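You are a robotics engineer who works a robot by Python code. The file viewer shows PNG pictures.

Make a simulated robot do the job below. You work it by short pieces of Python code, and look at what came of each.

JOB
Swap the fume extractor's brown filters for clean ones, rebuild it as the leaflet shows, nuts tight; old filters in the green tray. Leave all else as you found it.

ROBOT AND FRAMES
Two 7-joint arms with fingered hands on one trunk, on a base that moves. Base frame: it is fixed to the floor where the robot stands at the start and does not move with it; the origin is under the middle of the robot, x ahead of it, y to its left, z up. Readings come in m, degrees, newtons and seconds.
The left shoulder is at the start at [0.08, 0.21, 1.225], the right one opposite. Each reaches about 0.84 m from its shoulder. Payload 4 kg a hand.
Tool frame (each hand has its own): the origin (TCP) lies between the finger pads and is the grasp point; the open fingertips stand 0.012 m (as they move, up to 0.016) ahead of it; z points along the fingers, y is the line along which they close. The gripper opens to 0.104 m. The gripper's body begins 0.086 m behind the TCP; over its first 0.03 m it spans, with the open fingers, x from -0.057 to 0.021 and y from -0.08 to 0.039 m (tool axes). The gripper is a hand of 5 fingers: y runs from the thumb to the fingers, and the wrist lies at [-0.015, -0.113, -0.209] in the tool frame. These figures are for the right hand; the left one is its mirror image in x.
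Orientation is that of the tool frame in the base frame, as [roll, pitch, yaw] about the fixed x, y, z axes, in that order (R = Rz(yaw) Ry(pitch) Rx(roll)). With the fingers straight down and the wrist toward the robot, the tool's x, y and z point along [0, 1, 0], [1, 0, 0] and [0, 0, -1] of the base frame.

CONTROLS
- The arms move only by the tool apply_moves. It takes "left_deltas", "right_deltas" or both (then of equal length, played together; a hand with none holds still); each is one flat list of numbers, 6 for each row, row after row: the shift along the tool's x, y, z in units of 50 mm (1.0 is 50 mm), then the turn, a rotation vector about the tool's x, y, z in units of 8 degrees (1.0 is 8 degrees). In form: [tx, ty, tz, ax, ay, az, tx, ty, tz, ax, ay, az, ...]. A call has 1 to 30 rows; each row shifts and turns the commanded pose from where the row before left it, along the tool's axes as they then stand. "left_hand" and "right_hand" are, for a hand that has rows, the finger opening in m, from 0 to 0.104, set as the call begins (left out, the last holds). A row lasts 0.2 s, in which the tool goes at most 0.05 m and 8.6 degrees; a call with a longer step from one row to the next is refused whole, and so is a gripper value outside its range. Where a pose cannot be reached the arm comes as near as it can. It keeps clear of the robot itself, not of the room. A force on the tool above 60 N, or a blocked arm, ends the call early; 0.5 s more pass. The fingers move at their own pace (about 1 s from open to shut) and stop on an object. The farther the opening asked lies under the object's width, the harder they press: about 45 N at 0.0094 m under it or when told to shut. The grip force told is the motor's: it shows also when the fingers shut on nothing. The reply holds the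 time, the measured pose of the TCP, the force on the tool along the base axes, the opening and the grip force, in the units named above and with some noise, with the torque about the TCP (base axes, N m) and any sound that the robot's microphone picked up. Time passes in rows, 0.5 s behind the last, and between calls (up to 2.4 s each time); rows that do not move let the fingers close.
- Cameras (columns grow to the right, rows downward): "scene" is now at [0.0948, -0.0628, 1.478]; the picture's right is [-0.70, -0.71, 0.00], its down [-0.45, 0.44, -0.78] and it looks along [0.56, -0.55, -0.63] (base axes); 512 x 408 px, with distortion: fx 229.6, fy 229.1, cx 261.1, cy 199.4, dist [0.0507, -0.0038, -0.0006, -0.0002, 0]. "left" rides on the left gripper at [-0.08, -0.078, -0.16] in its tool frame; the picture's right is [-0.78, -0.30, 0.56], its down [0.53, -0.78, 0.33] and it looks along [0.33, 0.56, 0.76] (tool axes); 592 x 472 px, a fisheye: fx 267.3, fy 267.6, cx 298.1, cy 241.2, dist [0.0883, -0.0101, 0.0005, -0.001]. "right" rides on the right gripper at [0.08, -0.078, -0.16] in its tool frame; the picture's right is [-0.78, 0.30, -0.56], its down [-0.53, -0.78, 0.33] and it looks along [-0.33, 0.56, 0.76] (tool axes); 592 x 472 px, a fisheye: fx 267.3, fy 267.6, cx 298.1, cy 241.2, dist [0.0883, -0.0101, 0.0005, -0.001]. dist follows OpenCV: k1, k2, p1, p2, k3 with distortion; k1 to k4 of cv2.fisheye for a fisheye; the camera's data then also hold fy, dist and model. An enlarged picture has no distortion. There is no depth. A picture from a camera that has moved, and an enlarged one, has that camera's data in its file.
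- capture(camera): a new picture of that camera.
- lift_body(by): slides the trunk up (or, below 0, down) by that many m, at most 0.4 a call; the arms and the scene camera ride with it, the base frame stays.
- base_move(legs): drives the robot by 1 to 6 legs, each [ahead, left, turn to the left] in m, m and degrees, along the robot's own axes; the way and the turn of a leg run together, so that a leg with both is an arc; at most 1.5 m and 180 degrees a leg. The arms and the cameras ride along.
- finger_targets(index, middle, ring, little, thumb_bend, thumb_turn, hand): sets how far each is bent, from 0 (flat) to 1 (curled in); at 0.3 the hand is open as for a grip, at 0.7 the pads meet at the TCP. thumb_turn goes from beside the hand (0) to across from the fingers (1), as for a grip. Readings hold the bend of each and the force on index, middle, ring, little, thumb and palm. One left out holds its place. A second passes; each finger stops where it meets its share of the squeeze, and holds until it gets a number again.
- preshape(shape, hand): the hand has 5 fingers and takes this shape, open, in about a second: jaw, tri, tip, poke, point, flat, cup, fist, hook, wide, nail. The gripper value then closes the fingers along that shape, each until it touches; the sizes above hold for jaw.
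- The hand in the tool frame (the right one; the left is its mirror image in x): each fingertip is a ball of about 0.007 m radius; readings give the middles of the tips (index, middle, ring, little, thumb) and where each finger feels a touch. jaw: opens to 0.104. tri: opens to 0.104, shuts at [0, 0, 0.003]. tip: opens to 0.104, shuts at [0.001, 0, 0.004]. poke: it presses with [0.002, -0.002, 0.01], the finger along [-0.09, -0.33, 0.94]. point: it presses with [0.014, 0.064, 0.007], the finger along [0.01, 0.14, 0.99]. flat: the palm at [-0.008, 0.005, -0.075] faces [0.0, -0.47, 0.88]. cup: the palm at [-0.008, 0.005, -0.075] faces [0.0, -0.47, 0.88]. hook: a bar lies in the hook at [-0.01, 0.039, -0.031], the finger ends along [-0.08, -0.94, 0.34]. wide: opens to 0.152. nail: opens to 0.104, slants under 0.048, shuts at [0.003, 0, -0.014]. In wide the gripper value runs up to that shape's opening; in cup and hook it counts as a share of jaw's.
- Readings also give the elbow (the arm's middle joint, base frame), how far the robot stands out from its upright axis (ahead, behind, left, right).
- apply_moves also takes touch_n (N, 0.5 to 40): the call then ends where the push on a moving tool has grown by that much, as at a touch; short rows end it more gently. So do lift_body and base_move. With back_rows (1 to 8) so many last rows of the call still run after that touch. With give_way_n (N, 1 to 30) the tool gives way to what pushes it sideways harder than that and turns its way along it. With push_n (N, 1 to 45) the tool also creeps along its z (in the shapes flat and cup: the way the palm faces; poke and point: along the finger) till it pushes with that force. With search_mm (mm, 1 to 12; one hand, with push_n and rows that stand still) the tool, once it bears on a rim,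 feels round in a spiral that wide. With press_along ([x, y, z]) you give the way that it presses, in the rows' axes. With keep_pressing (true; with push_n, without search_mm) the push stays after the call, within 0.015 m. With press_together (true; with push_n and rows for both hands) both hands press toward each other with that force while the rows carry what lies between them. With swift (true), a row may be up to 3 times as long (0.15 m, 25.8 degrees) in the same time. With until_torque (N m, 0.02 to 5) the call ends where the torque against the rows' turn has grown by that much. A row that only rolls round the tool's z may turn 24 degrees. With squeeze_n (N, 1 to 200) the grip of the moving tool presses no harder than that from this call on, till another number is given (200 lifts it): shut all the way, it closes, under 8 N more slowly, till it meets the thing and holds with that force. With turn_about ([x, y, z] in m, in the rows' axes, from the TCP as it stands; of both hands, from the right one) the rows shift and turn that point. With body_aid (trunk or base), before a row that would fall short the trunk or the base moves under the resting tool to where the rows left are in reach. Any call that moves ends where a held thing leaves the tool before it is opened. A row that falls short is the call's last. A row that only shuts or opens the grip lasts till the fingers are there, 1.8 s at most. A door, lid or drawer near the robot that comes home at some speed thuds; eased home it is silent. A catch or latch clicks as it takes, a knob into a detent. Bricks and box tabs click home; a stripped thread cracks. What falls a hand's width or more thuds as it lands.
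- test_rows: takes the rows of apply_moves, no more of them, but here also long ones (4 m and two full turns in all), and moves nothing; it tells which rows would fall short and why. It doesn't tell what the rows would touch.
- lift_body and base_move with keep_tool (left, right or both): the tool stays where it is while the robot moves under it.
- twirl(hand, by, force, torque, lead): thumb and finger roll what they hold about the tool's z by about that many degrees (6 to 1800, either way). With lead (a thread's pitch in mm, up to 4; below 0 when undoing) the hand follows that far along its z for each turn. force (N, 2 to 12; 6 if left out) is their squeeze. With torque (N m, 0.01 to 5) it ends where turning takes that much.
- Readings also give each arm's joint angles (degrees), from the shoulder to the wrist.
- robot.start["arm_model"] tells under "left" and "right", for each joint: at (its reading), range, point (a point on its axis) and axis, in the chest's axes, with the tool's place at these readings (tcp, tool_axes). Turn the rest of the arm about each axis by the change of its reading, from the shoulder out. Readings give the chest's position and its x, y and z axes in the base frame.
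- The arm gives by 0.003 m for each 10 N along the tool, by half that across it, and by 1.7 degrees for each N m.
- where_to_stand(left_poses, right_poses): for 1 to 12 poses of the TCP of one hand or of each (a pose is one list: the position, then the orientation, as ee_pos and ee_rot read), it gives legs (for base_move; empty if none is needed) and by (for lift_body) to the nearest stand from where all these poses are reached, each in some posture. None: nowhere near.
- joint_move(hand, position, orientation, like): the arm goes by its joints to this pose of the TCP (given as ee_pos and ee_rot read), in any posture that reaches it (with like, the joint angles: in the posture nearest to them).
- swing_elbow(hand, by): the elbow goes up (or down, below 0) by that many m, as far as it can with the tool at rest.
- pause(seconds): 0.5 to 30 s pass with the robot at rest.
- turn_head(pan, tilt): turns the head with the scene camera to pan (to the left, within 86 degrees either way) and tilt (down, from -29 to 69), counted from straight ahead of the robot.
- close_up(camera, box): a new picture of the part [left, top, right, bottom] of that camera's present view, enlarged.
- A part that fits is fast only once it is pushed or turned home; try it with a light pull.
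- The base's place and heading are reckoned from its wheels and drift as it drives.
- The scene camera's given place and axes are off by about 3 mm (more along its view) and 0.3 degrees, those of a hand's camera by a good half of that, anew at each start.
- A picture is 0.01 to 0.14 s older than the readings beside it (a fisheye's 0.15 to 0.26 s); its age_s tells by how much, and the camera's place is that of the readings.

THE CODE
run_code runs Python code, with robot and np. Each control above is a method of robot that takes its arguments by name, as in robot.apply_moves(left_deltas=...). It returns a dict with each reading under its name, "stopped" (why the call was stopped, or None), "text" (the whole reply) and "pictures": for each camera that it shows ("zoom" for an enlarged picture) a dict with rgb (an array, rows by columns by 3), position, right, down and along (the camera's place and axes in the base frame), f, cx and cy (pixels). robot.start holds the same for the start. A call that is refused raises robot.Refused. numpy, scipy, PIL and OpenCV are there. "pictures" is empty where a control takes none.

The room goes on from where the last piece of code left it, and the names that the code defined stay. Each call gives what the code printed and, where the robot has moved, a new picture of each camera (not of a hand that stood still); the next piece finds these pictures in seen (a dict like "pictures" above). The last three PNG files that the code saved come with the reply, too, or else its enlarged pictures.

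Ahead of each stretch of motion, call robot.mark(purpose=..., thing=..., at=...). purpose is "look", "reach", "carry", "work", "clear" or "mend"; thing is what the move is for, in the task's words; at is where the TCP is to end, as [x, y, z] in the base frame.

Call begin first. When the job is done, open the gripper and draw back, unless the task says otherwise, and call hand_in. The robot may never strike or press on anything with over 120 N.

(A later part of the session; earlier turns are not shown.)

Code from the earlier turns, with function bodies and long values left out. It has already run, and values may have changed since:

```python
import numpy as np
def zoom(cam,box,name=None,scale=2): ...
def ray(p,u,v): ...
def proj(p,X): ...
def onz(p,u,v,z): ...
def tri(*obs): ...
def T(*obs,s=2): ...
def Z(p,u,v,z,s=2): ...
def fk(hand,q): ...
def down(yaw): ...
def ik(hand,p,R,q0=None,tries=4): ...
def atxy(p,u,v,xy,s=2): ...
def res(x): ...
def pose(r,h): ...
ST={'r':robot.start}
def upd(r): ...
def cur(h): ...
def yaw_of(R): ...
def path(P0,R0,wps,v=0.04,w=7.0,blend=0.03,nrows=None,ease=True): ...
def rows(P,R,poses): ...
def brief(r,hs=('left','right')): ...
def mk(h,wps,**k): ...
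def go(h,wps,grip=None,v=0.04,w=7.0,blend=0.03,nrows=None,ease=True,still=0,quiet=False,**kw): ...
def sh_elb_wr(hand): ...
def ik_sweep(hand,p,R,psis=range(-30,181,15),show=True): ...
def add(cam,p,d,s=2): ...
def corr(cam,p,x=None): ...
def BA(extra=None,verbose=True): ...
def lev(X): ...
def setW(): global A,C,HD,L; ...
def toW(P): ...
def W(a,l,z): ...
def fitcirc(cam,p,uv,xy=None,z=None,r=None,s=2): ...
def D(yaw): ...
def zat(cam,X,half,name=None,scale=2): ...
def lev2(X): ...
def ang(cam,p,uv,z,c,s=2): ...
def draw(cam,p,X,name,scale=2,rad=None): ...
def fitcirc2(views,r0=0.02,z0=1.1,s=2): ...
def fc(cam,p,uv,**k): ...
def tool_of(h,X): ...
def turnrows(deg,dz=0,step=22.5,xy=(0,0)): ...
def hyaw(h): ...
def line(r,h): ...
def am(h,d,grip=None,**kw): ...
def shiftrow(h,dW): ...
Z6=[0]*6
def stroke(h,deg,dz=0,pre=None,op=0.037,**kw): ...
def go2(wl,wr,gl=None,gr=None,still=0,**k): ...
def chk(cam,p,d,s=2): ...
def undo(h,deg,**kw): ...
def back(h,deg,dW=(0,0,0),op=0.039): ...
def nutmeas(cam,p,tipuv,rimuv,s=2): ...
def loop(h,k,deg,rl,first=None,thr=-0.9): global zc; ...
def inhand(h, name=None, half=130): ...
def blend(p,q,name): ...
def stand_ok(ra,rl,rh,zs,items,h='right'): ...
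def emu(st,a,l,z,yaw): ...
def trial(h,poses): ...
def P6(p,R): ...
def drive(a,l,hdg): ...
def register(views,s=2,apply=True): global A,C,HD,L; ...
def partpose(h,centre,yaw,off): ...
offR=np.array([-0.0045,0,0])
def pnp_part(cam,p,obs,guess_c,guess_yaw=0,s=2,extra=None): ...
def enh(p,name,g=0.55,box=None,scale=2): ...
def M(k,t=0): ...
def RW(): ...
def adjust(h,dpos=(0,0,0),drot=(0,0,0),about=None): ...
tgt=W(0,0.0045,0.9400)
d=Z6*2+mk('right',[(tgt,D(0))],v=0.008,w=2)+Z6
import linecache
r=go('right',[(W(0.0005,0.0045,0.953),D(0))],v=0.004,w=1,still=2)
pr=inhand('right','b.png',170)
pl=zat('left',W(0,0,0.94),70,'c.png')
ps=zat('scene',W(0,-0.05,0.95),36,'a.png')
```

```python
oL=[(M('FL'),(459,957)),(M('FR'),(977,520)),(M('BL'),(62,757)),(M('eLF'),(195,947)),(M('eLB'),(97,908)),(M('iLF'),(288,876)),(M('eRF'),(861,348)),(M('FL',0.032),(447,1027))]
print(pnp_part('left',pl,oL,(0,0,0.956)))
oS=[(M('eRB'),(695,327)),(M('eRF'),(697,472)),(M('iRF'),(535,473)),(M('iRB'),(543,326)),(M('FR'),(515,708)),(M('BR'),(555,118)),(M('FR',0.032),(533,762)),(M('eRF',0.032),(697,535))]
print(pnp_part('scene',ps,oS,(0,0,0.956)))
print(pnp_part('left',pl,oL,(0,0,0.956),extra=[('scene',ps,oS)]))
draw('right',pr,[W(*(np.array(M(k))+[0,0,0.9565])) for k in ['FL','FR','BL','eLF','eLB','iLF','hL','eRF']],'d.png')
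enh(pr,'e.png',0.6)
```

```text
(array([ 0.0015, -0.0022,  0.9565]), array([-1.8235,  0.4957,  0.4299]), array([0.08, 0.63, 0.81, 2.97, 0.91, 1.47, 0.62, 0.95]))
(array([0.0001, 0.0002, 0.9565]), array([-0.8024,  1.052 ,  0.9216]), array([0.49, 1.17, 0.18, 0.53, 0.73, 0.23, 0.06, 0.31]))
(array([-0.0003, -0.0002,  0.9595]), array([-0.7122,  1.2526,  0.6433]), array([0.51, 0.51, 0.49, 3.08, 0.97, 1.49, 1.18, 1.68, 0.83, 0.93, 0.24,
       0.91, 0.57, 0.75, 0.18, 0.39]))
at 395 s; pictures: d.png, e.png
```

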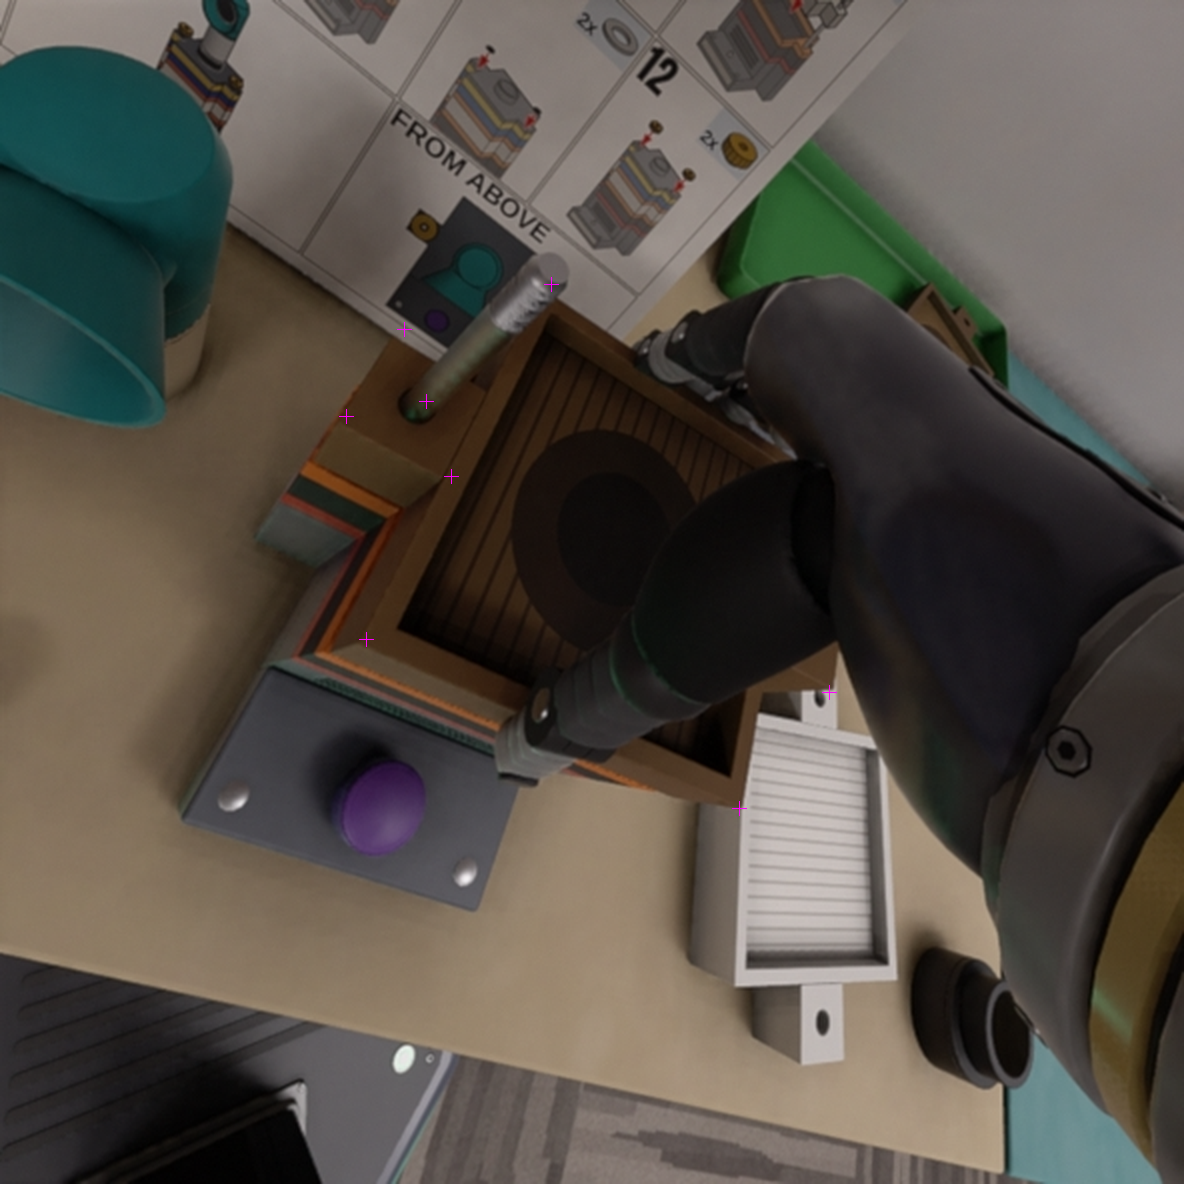

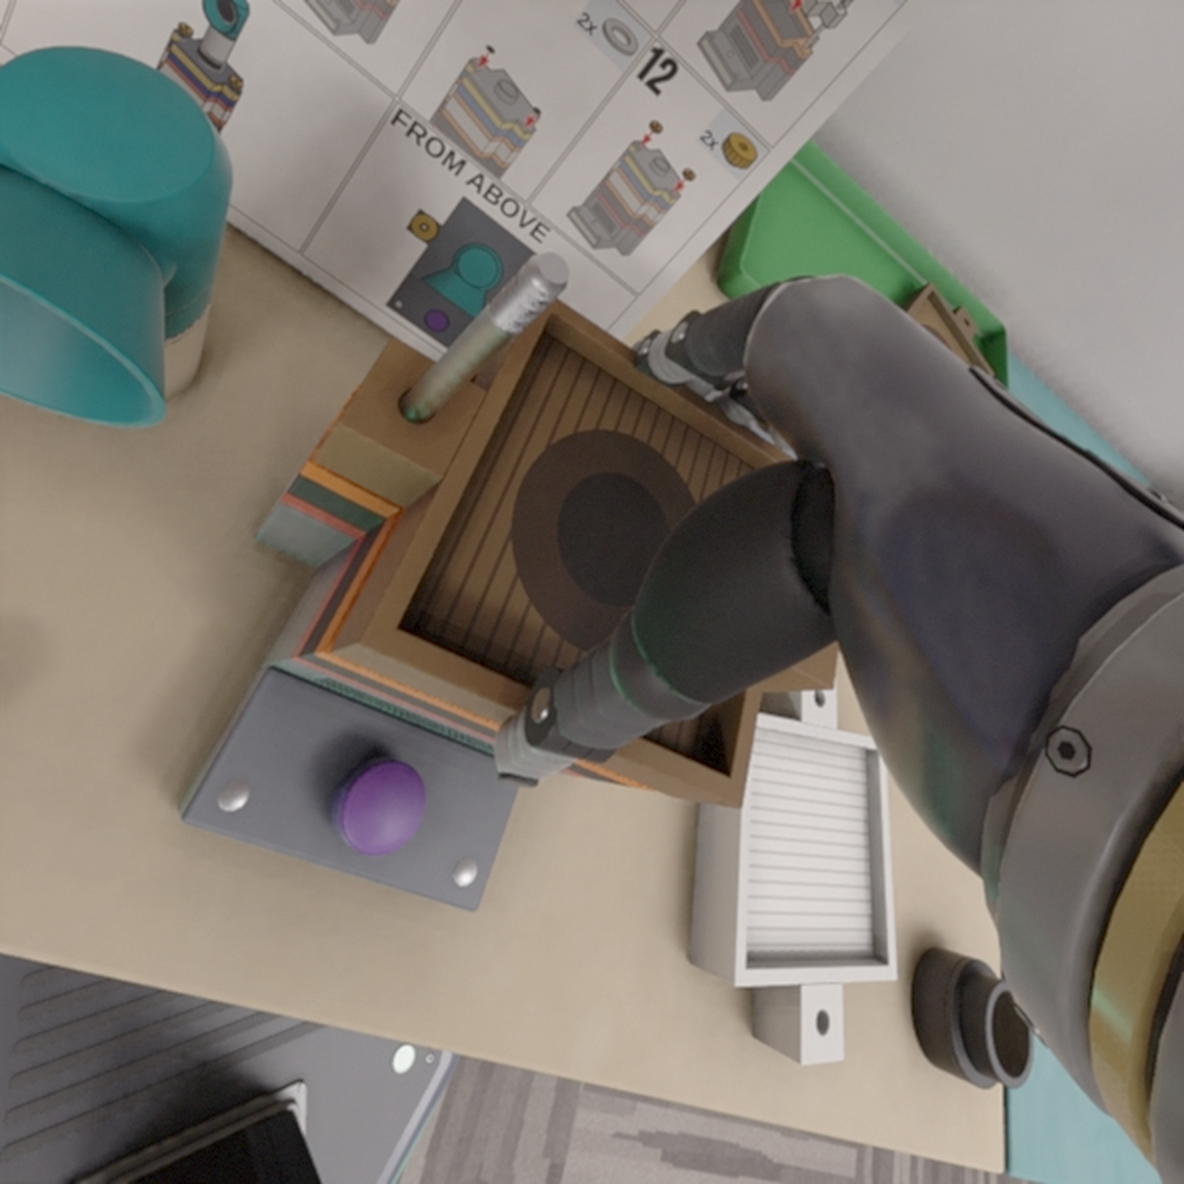

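```python
robot.mark(purpose='carry',thing='thick brown filter',at=W(0.002,0.0045,1.07).tolist())
P1,R1=adjust('right',(0.0013,-0.0008,0.008),(1.2,-0.7,-0.2),about=(0,0,0.945))
print(toW(P1))
r=go('right',[(P1,R1),(P1+[0,0,0.025],R1)],v=0.005,w=1,still=2,touch_n=5)
print(r['right_touch'],r['right_mean force'])
pr=inhand('right','b.png',170)
pl=zat('left',W(0,0,0.96),70,'c.png')
```

```text
[0.0018 0.0047 0.9598]
t 397.2 stopped: None
  right pos [ 0.5537 -0.587   0.9836] ('W', array([0.0018, 0.0034, 0.9836])) rot [179.4, -0.8, 70.5] F [0.7, 2.3, -2.0] T [0.0, -0.04, 0.01] w 0.1028 g 24.1 ff [17.8, 5.5, 3.1, 0.0, 26.8, 0.0] q [0.6, 90.1, -116.6, 118.6, 58.0, -99.8, 153.0]
  note: right joints allow a turn about the tool's z of: [30.0, -70.0]
[[0.0057, 0.0542, -0.0054], [-0.0116, 0.0533, 0.0042], [-0.027, 0.0543, 0.0004], None, [0.0007, -0.0556, -0.0075]] [0.83, 1.6, -1.86]
at 397 s; pictures: scene, right, b.png, c.png
```

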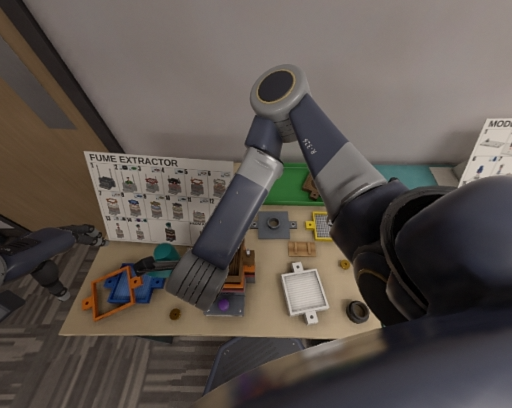

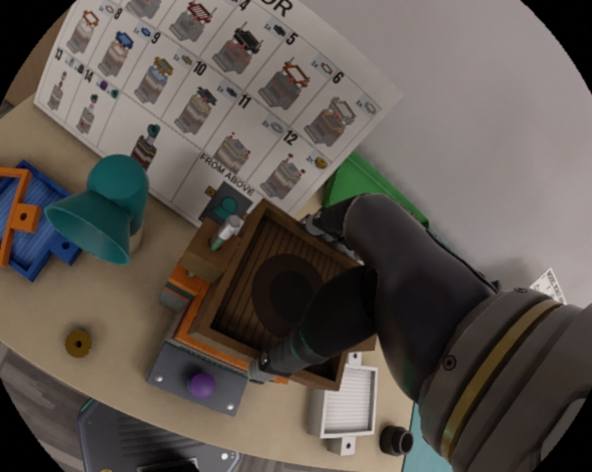

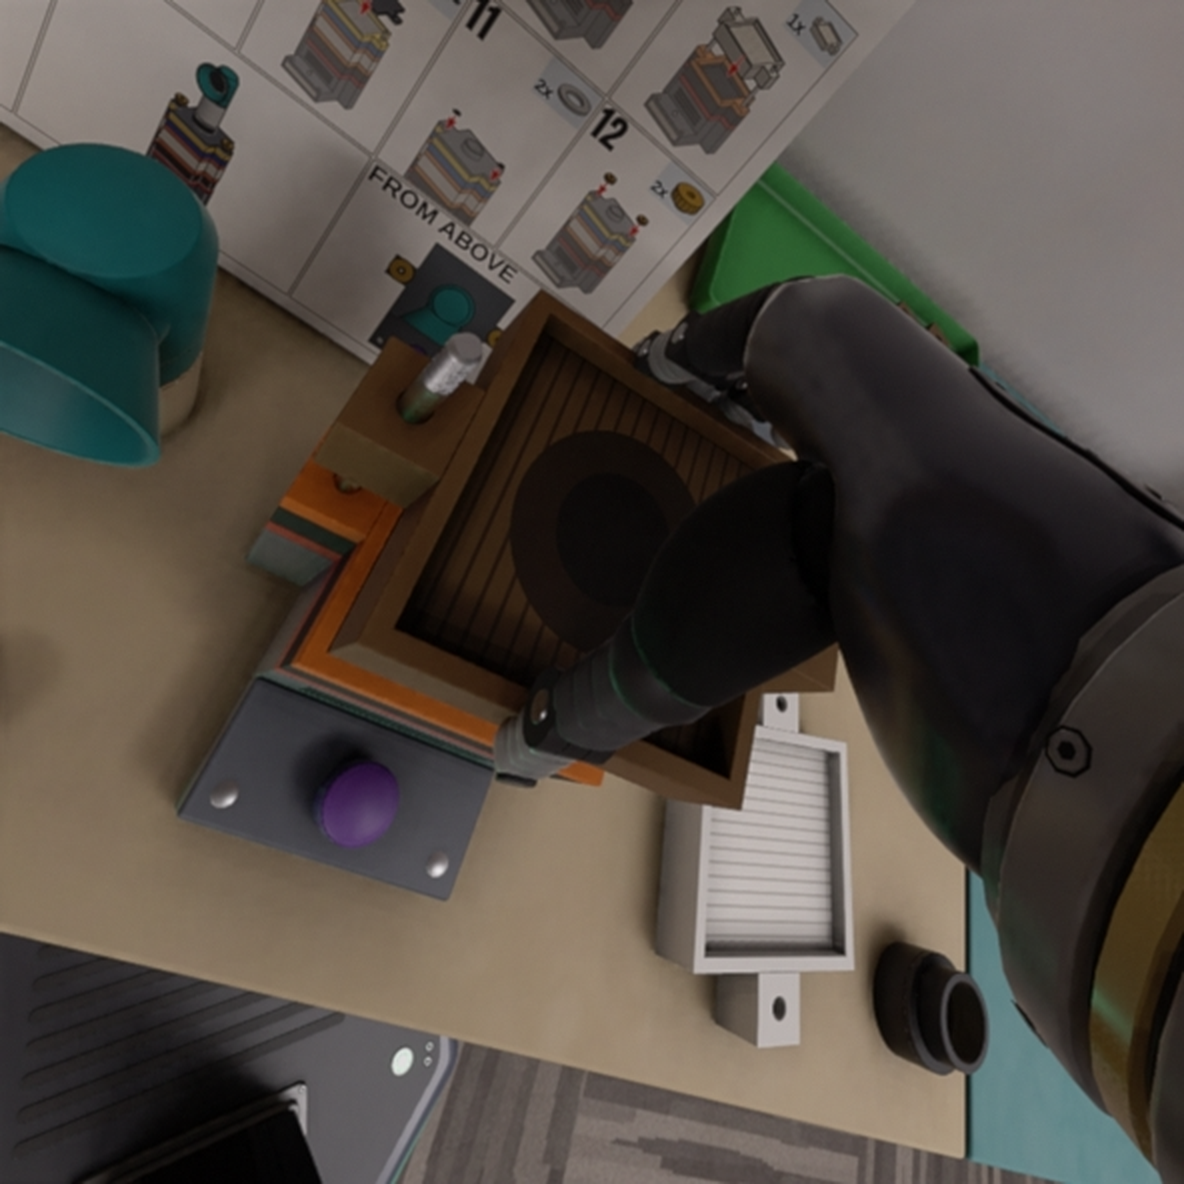

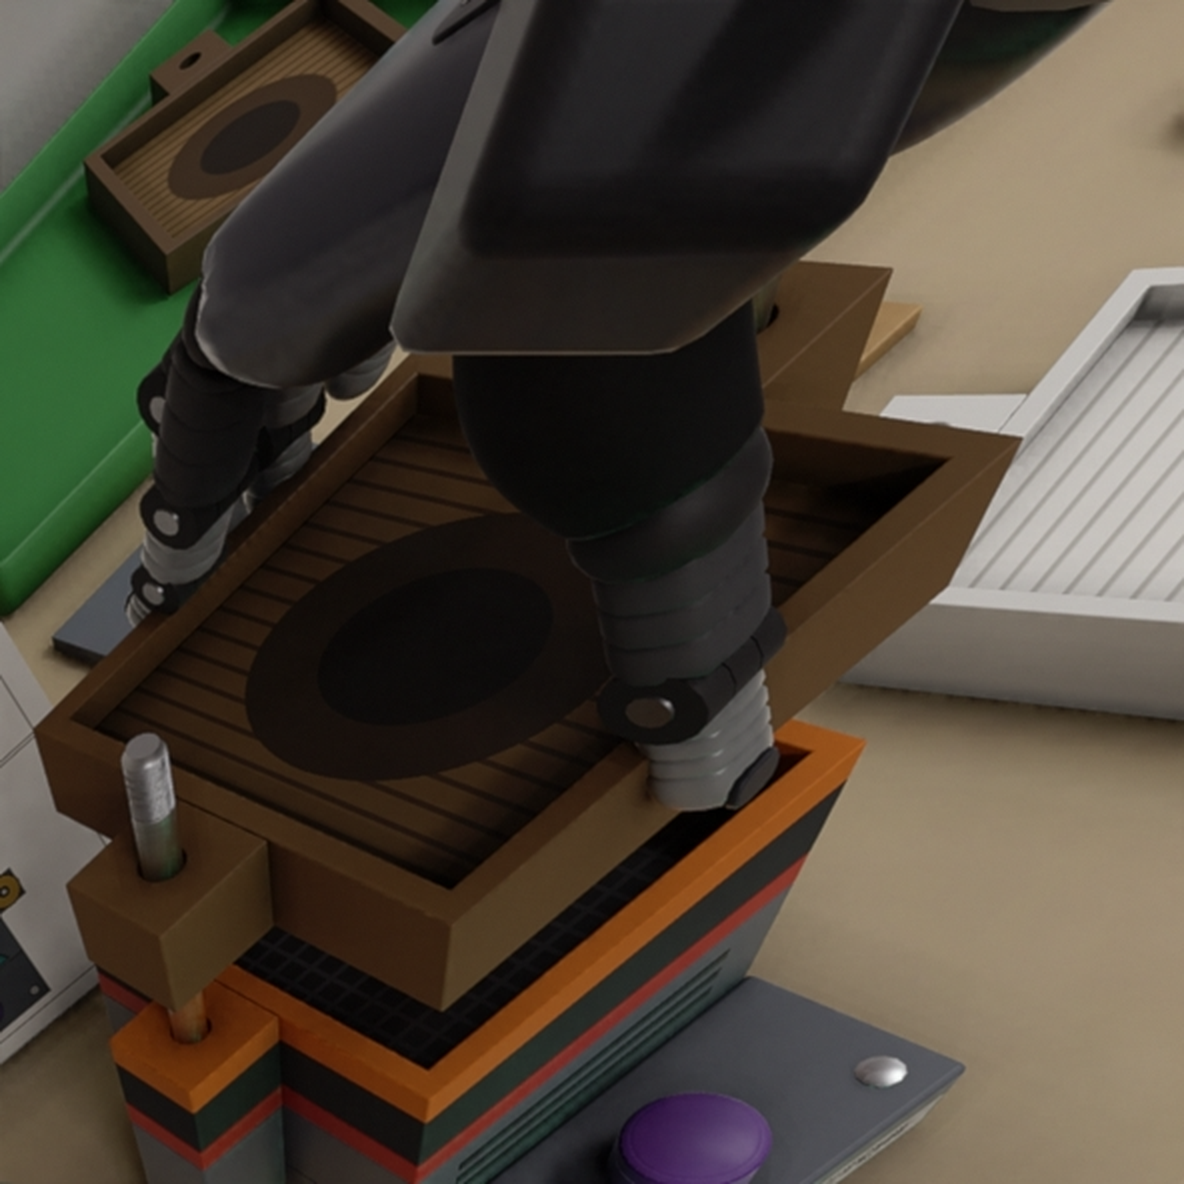

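```python
P,R=cur('right')
P2=W(0.002,0.0044,1.062)
r=go('right',[(W(0.002,0.0044,0.995),R1),(P2,R1)],v=0.005,w=1,touch_n=5)
print(r['right_touch'])
Rtilt=D(0).T@R1
def pp(a,l,z,yaw):
    Pq,Rq=partpose('right',W(a,l,z),yaw,offR); return (Pq,Rq@Rtilt)
wp=[pp(0.002,0,1.085,0),pp(0.06,-0.13,1.085,18),pp(0.25,-0.19,1.02,52),pp(0.375,-0.174,0.93,65),pp(0.375,-0.174,0.865,65)]
print(trial('right',wp))
```

```text
t 401.1 stopped: None
  right pos [ 0.554  -0.5864  1.0626] ('W', array([0.0019, 0.004 , 1.0626])) rot [178.9, -1.2, 70.0] F [0.5, 0.8, -1.7] T [0.0, 0.01, 0.03] w 0.1025 g 24.5 ff [16.6, 5.6, 2.6, 0.0, 25.2, 0.1] q [2.6, 103.7, -104.2, 122.7, 73.6, -103.1, 149.6]
  note: right joints allow a turn about the tool's z of: [30.0, -40.0]
[[0.0055, 0.0538, -0.0049], [-0.0112, 0.0536, 0.0039], [-0.028, 0.0534, 0.0004], None, [0.0008, -0.0565, -0.0069]]
right hand would fall short: row 2, 3 (row 2: the arm would meet the robot's body; short by 0.037 m and 4.0 degrees; another posture of the arm reaches the last pose; with body_aid the robot looks for a place from which the rows are in reach)
right
at 401 s; pictures: scene, right
```

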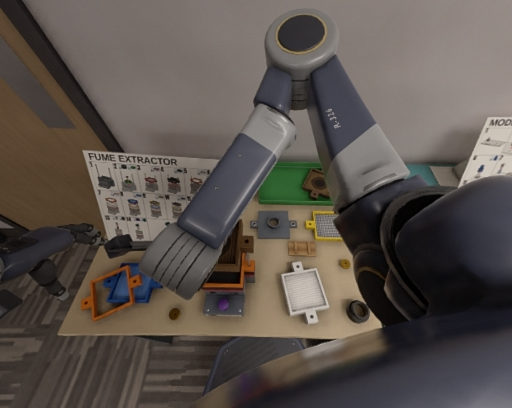

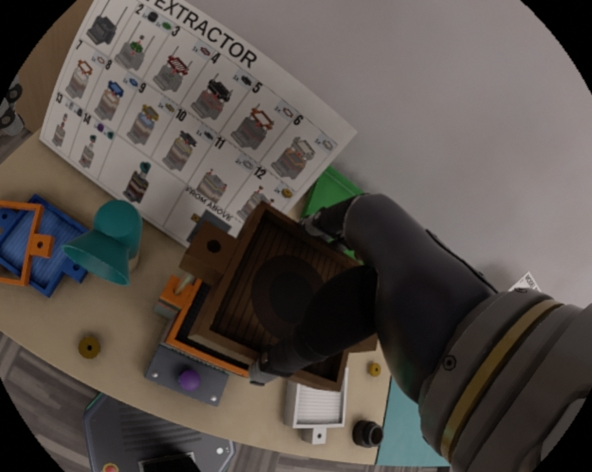

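```python
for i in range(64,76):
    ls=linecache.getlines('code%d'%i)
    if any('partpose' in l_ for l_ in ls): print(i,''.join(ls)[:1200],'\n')
for wp in ([pp(0.004,0,1.072,0),pp(0.03,-0.06,1.075,35),pp(0.10,-0.15,1.04,62),pp(0.26,-0.19,0.98,65),pp(0.375,-0.174,0.91,65),pp(0.375,-0.174,0.865,65)],):
    print(trial('right',wp))
```

```text
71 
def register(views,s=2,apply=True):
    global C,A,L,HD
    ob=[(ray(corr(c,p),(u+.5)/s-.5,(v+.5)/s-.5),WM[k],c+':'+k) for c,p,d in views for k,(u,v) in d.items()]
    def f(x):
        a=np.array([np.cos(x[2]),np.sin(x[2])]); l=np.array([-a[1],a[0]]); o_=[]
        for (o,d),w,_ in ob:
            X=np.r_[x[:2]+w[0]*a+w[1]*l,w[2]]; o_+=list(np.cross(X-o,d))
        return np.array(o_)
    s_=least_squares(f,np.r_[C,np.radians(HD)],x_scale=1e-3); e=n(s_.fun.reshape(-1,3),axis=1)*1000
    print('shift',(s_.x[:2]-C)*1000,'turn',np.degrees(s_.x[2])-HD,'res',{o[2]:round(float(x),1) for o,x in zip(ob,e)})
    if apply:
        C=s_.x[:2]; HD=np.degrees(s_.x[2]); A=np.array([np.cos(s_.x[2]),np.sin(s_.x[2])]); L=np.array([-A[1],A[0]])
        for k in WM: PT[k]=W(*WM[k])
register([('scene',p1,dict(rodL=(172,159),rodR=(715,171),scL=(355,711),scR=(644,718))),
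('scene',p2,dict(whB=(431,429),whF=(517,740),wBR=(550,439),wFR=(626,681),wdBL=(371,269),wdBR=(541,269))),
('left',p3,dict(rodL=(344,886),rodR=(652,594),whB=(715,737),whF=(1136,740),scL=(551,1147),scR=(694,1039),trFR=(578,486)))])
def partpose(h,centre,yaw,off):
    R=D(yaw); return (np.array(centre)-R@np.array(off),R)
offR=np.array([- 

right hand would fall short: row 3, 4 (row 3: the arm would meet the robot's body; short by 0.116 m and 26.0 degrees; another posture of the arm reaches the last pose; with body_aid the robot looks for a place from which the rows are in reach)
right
at 401 s; pictures: scene
```

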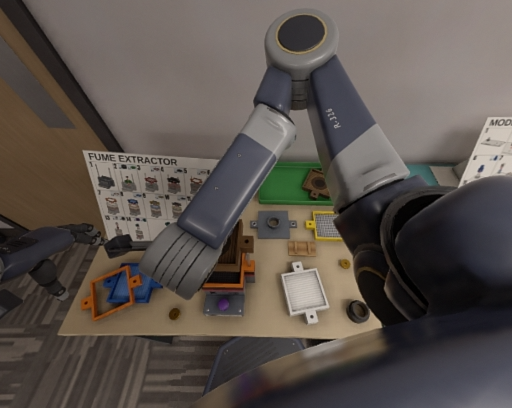

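```python
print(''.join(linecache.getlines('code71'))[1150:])
for wp in ([pp(0.004,0,1.07,0),pp(0.22,-0.25,1.05,45),pp(0.375,-0.174,0.93,65),pp(0.375,-0.174,0.865,65)],
           [pp(0.02,-0.02,1.07,3),pp(0.13,-0.135,1.06,20),pp(0.29,-0.19,1.0,48),pp(0.375,-0.174,0.93,65),pp(0.375,-0.174,0.865,65)],):
    print(robot.test_rows(right_deltas=mk('right',wp,v=0.03,blend=0.04))['text'][:300], len(mk('right',wp,v=0.03,blend=0.04))//6)
```

```text
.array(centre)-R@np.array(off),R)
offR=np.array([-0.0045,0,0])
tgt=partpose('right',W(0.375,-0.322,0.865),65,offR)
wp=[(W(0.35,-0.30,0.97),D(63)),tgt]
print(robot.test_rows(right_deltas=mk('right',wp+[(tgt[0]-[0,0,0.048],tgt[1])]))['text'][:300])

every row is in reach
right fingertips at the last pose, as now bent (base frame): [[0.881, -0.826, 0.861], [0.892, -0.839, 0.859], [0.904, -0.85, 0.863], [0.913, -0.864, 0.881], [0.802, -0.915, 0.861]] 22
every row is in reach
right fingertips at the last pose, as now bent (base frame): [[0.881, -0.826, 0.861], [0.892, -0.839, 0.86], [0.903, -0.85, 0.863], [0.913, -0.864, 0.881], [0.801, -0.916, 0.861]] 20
at 401 s; pictures: scene
```

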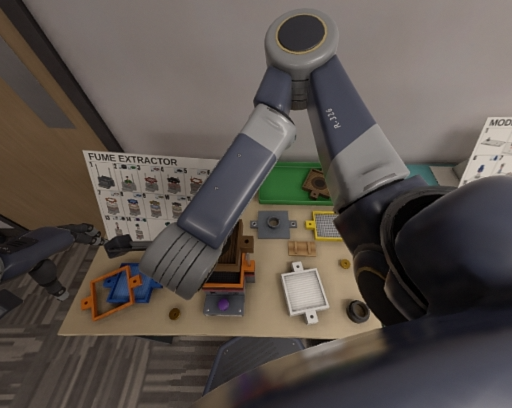

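```python
robot.mark(purpose='carry',thing='thick brown filter',at=pp(0.375,-0.174,0.83,65)[0].tolist())
wp=[pp(0.02,-0.02,1.072,3),pp(0.13,-0.135,1.06,20),pp(0.29,-0.19,1.0,48),pp(0.375,-0.173,0.93,65),pp(0.375,-0.173,0.868,65)]
r=go('right',wp,v=0.028,blend=0.04)
print(r['right_touch'])
q1=inhand('right','a.png',180)
q2=zat('scene',W(0.375,-0.22,0.83),50,'b.png')
```

```text
t 406.7 stopped: None
  right pos [ 0.8453 -0.8725  0.8663] ('W', array([ 0.3713, -0.1699,  0.8663])) rot [179.2, -1.5, 135.5] F [-0.9, -0.1, -1.4] T [0.02, 0.03, 0.02] w 0.1027 g 23.8 ff [15.6, 5.7, 2.8, 0.1, 24.3, 0.1] q [59.9, 67.7, -100.9, 51.7, 113.9, -43.5, -59.5]
  note: right joints allow a turn about the tool's z of: [20.0, -40.0]
[[0.0063, 0.0546, -0.0044], [-0.0108, 0.0528, 0.004], [-0.0265, 0.0541, 0.0002], None, [0.0007, -0.0563, -0.0059]]
at 407 s; pictures: scene, right, a.png, b.png
```

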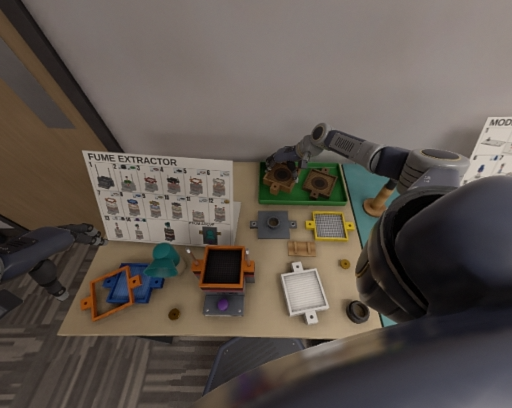

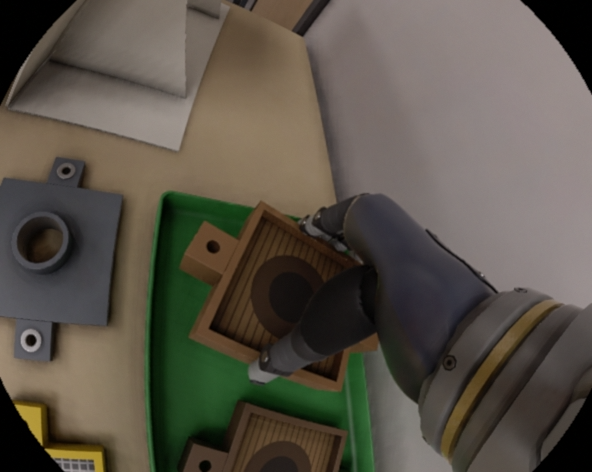

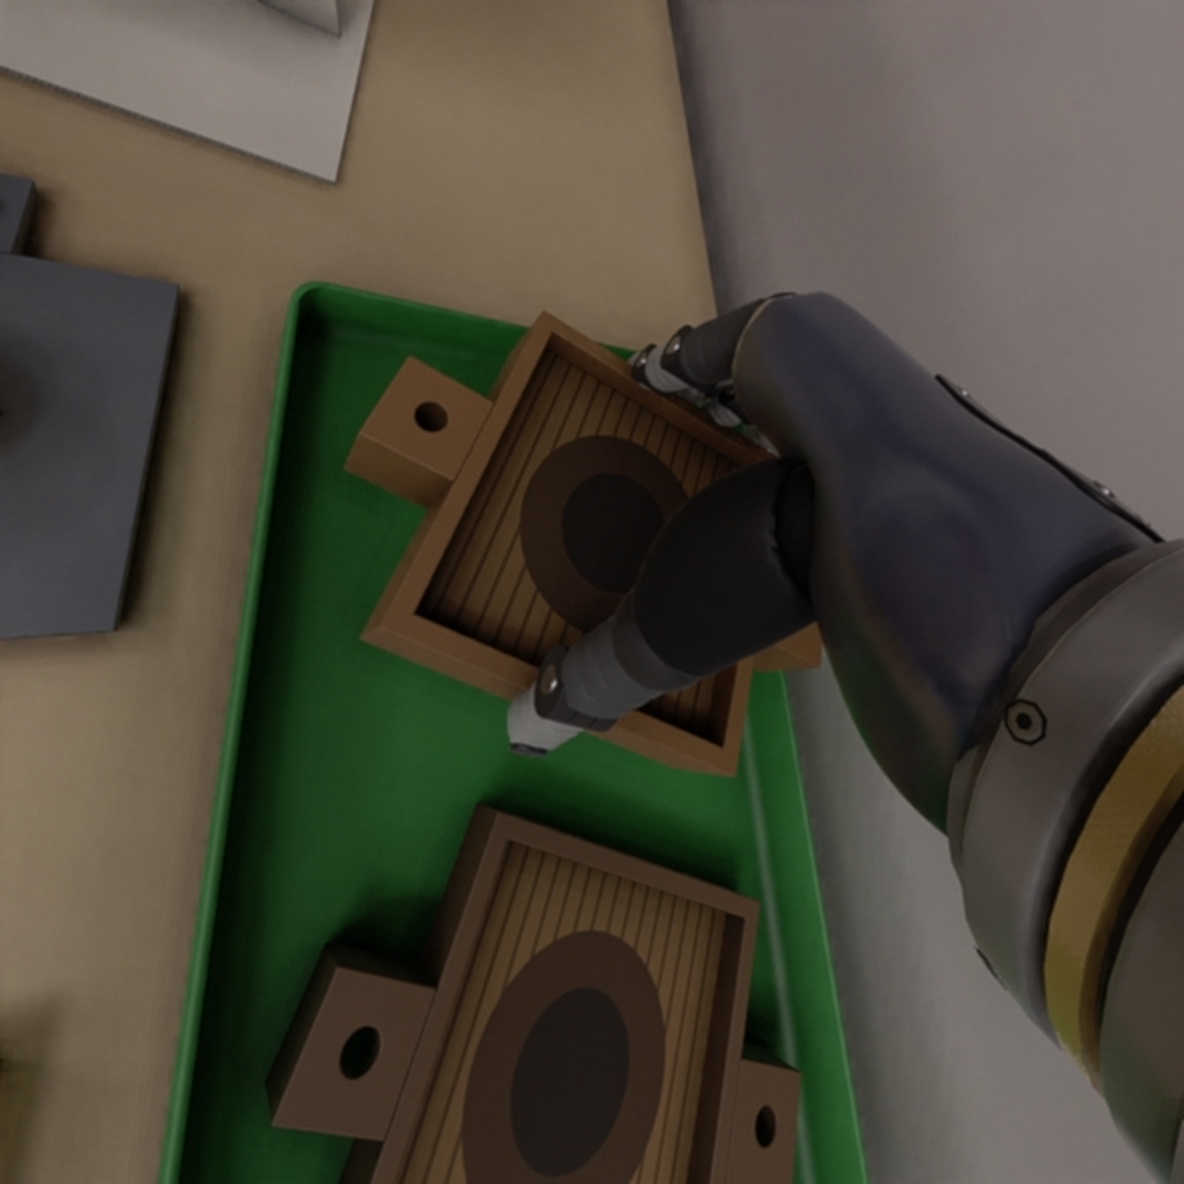

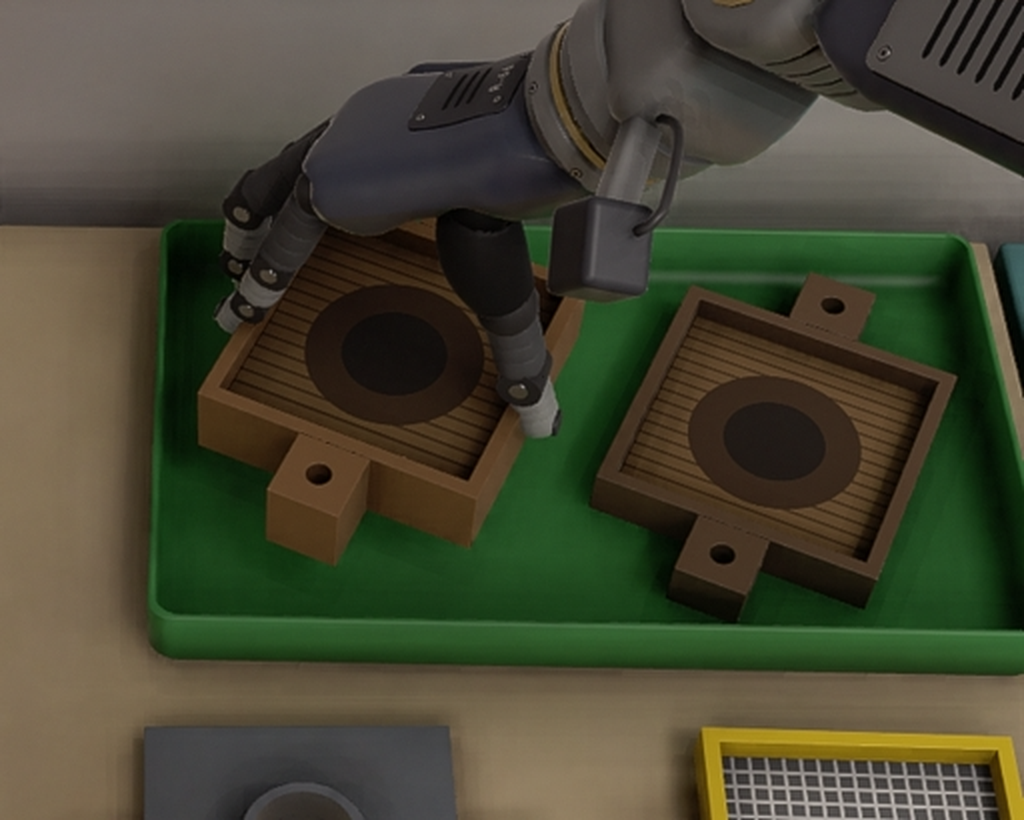

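```python
P,R=cur('right'); Pq,Rq=pp(0.3765,-0.174,0.815,65)
r=go('right',[(np.r_[Pq[:2],0.85],Rq),(Pq,Rq)],v=0.005,touch_n=3,ease=False)
robot.mark(purpose='clear',thing='thick brown filter',at=(cur('right')[0]+[0,0,0.08]).tolist())
am('right',Z6*2,0.120)
P,R=cur('right')
for yw in (129,-51):
    wp=[(P+[0,0,0.07],R),(W(0.145,-0.155,0.96),D(yw))]
    d=mk('right',wp,v=0.035,w=8); print(len(d)//6,robot.test_rows(right_deltas=d)['text'][:400])
```

```text
t 409.3 stopped: stopped in row 10 (right hand): the force on the tool changed by as much as was asked; the commanded pose now lies on the row's line, as far along as the tool got
  right pos [ 0.8461 -0.8726  0.831 ] ('W', array([ 0.3721, -0.1697,  0.831 ])) rot [179.0, -1.3, 135.5] F [-0.1, 0.8, 0.5] T [0.0, 0.13, 0.0] w 0.1028 g 23.9 ff [15.7, 6.2, 3.5, 0.1, 24.5, 0.0] q [57.3, 62.6, -98.1, 45.1, 113.5, -43.1, -65.4]
  note: right joints allow a turn about the tool's z of: [20.0, -30.0] | stopped in row 10 (right hand): the force on the tool changed by as much as was asked; the commanded pose now lies on the row's line, as far along as the tool got
410.7 W [ 0.3713 -0.1696  0.8304] yaw 64.7 F [0.1, -0.2, -0.2] Tz 0.01 w 0.1204 ff [0.1, 0.1, 0.0, 0.0, 0.1, 0.1] 
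12 every row is in reach
right fingertips at the last pose, as now bent (base frame): [[0.609, -0.725, 0.961], [0.624, -0.718, 0.959], [0.64, -0.711, 0.963], [0.656, -0.71, 0.983], [0.659, -0.849, 0.962]]
18 every row is in reach
right fingertips at the last pose, as now bent (base frame): [[0.664, -0.845, 0.961], [0.648, -0.852, 0.959], [0.633, -0.858, 0.963], [0.616, -0.86, 0.983], [0.613, -0.721, 0.962]]
at 411 s; pictures: scene, right
```

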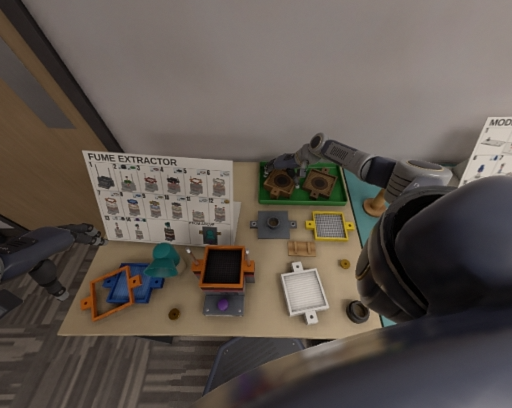

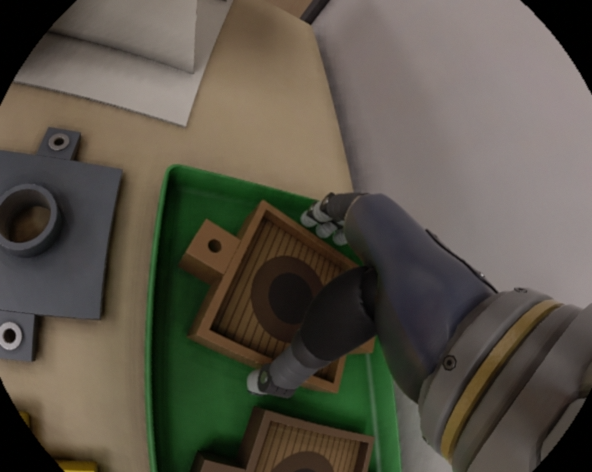

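```python
P,R=cur('right')
r=go('right',[(P+[0,0,0.07],R),(W(0.145,-0.155,0.96),D(129))],v=0.032,w=8,blend=0.025)
robot.mark(purpose='reach',thing='white filter',at=W(-0.036,-0.226,0.96).tolist())
r=drive(-0.423,0.005,1.5)
r=upd(robot.turn_head(pan=-5,tilt=55))
p1=zat('scene',W(0,0,0.92),50,'a.png')
p2=zat('scene',W(0.06,-0.23,0.82),70,'b.png')
p3=zat('left',W(0,0,0.92),110,'c.png')
```

```text
t 413.6 stopped: None
  right pos [ 0.6364 -0.7855  0.9605] ('W', array([ 0.1454, -0.1567,  0.9605])) rot [-180.0, -0.3, -160.3] F [-0.3, 0.1, -0.3] T [0.03, 0.01, -0.03] w 0.1204 g 0.0 ff [0.1, 0.0, 0.0, 0.0, 0.1, 0.0] q [72.9, 76.6, -103.1, 92.9, 113.5, -72.4, -86.3]
  note: right joints allow a turn about the tool's z of: [160.0, -130.0]
leg [-0.0772  0.1589] -27.875814388317913
t 416.0 stopped: None
  left pos [ 0.5927 -0.3699  1.0692] ('W', array([-0.033 ,  0.2212,  1.0692])) rot [179.7, 0.1, 32.0] F [-0.4, 0.6, 0.0] T [0.02, 0.0, 0.01] w 0.0959 g 0.1 ff [0.1, 0.0, 0.0, 0.0, 0.0, 0.0] q [78.1, 92.5, -95.2, 122.3, 86.8, -47.0, 4.3]
  right pos [ 0.4392 -0.7938  0.96  ] ('W', array([-0.038 , -0.2296,  0.96  ])) rot [-180.0, -0.1, 172.4] F [-0.1, -0.5, 0.5] T [0.0, -0.01, -0.01] w 0.1204 g 0.2 ff [0.0, 0.1, 0.1, 0.1, 0.0, 0.0] q [72.9, 76.6, -103.0, 93.0, 113.4, -72.3, -86.3]
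robot in W [-0.4286  0.0063  0.    ] 2.4758143883179144
at 417 s; pictures: scene, right, left, a.png, b.png, c.png
```

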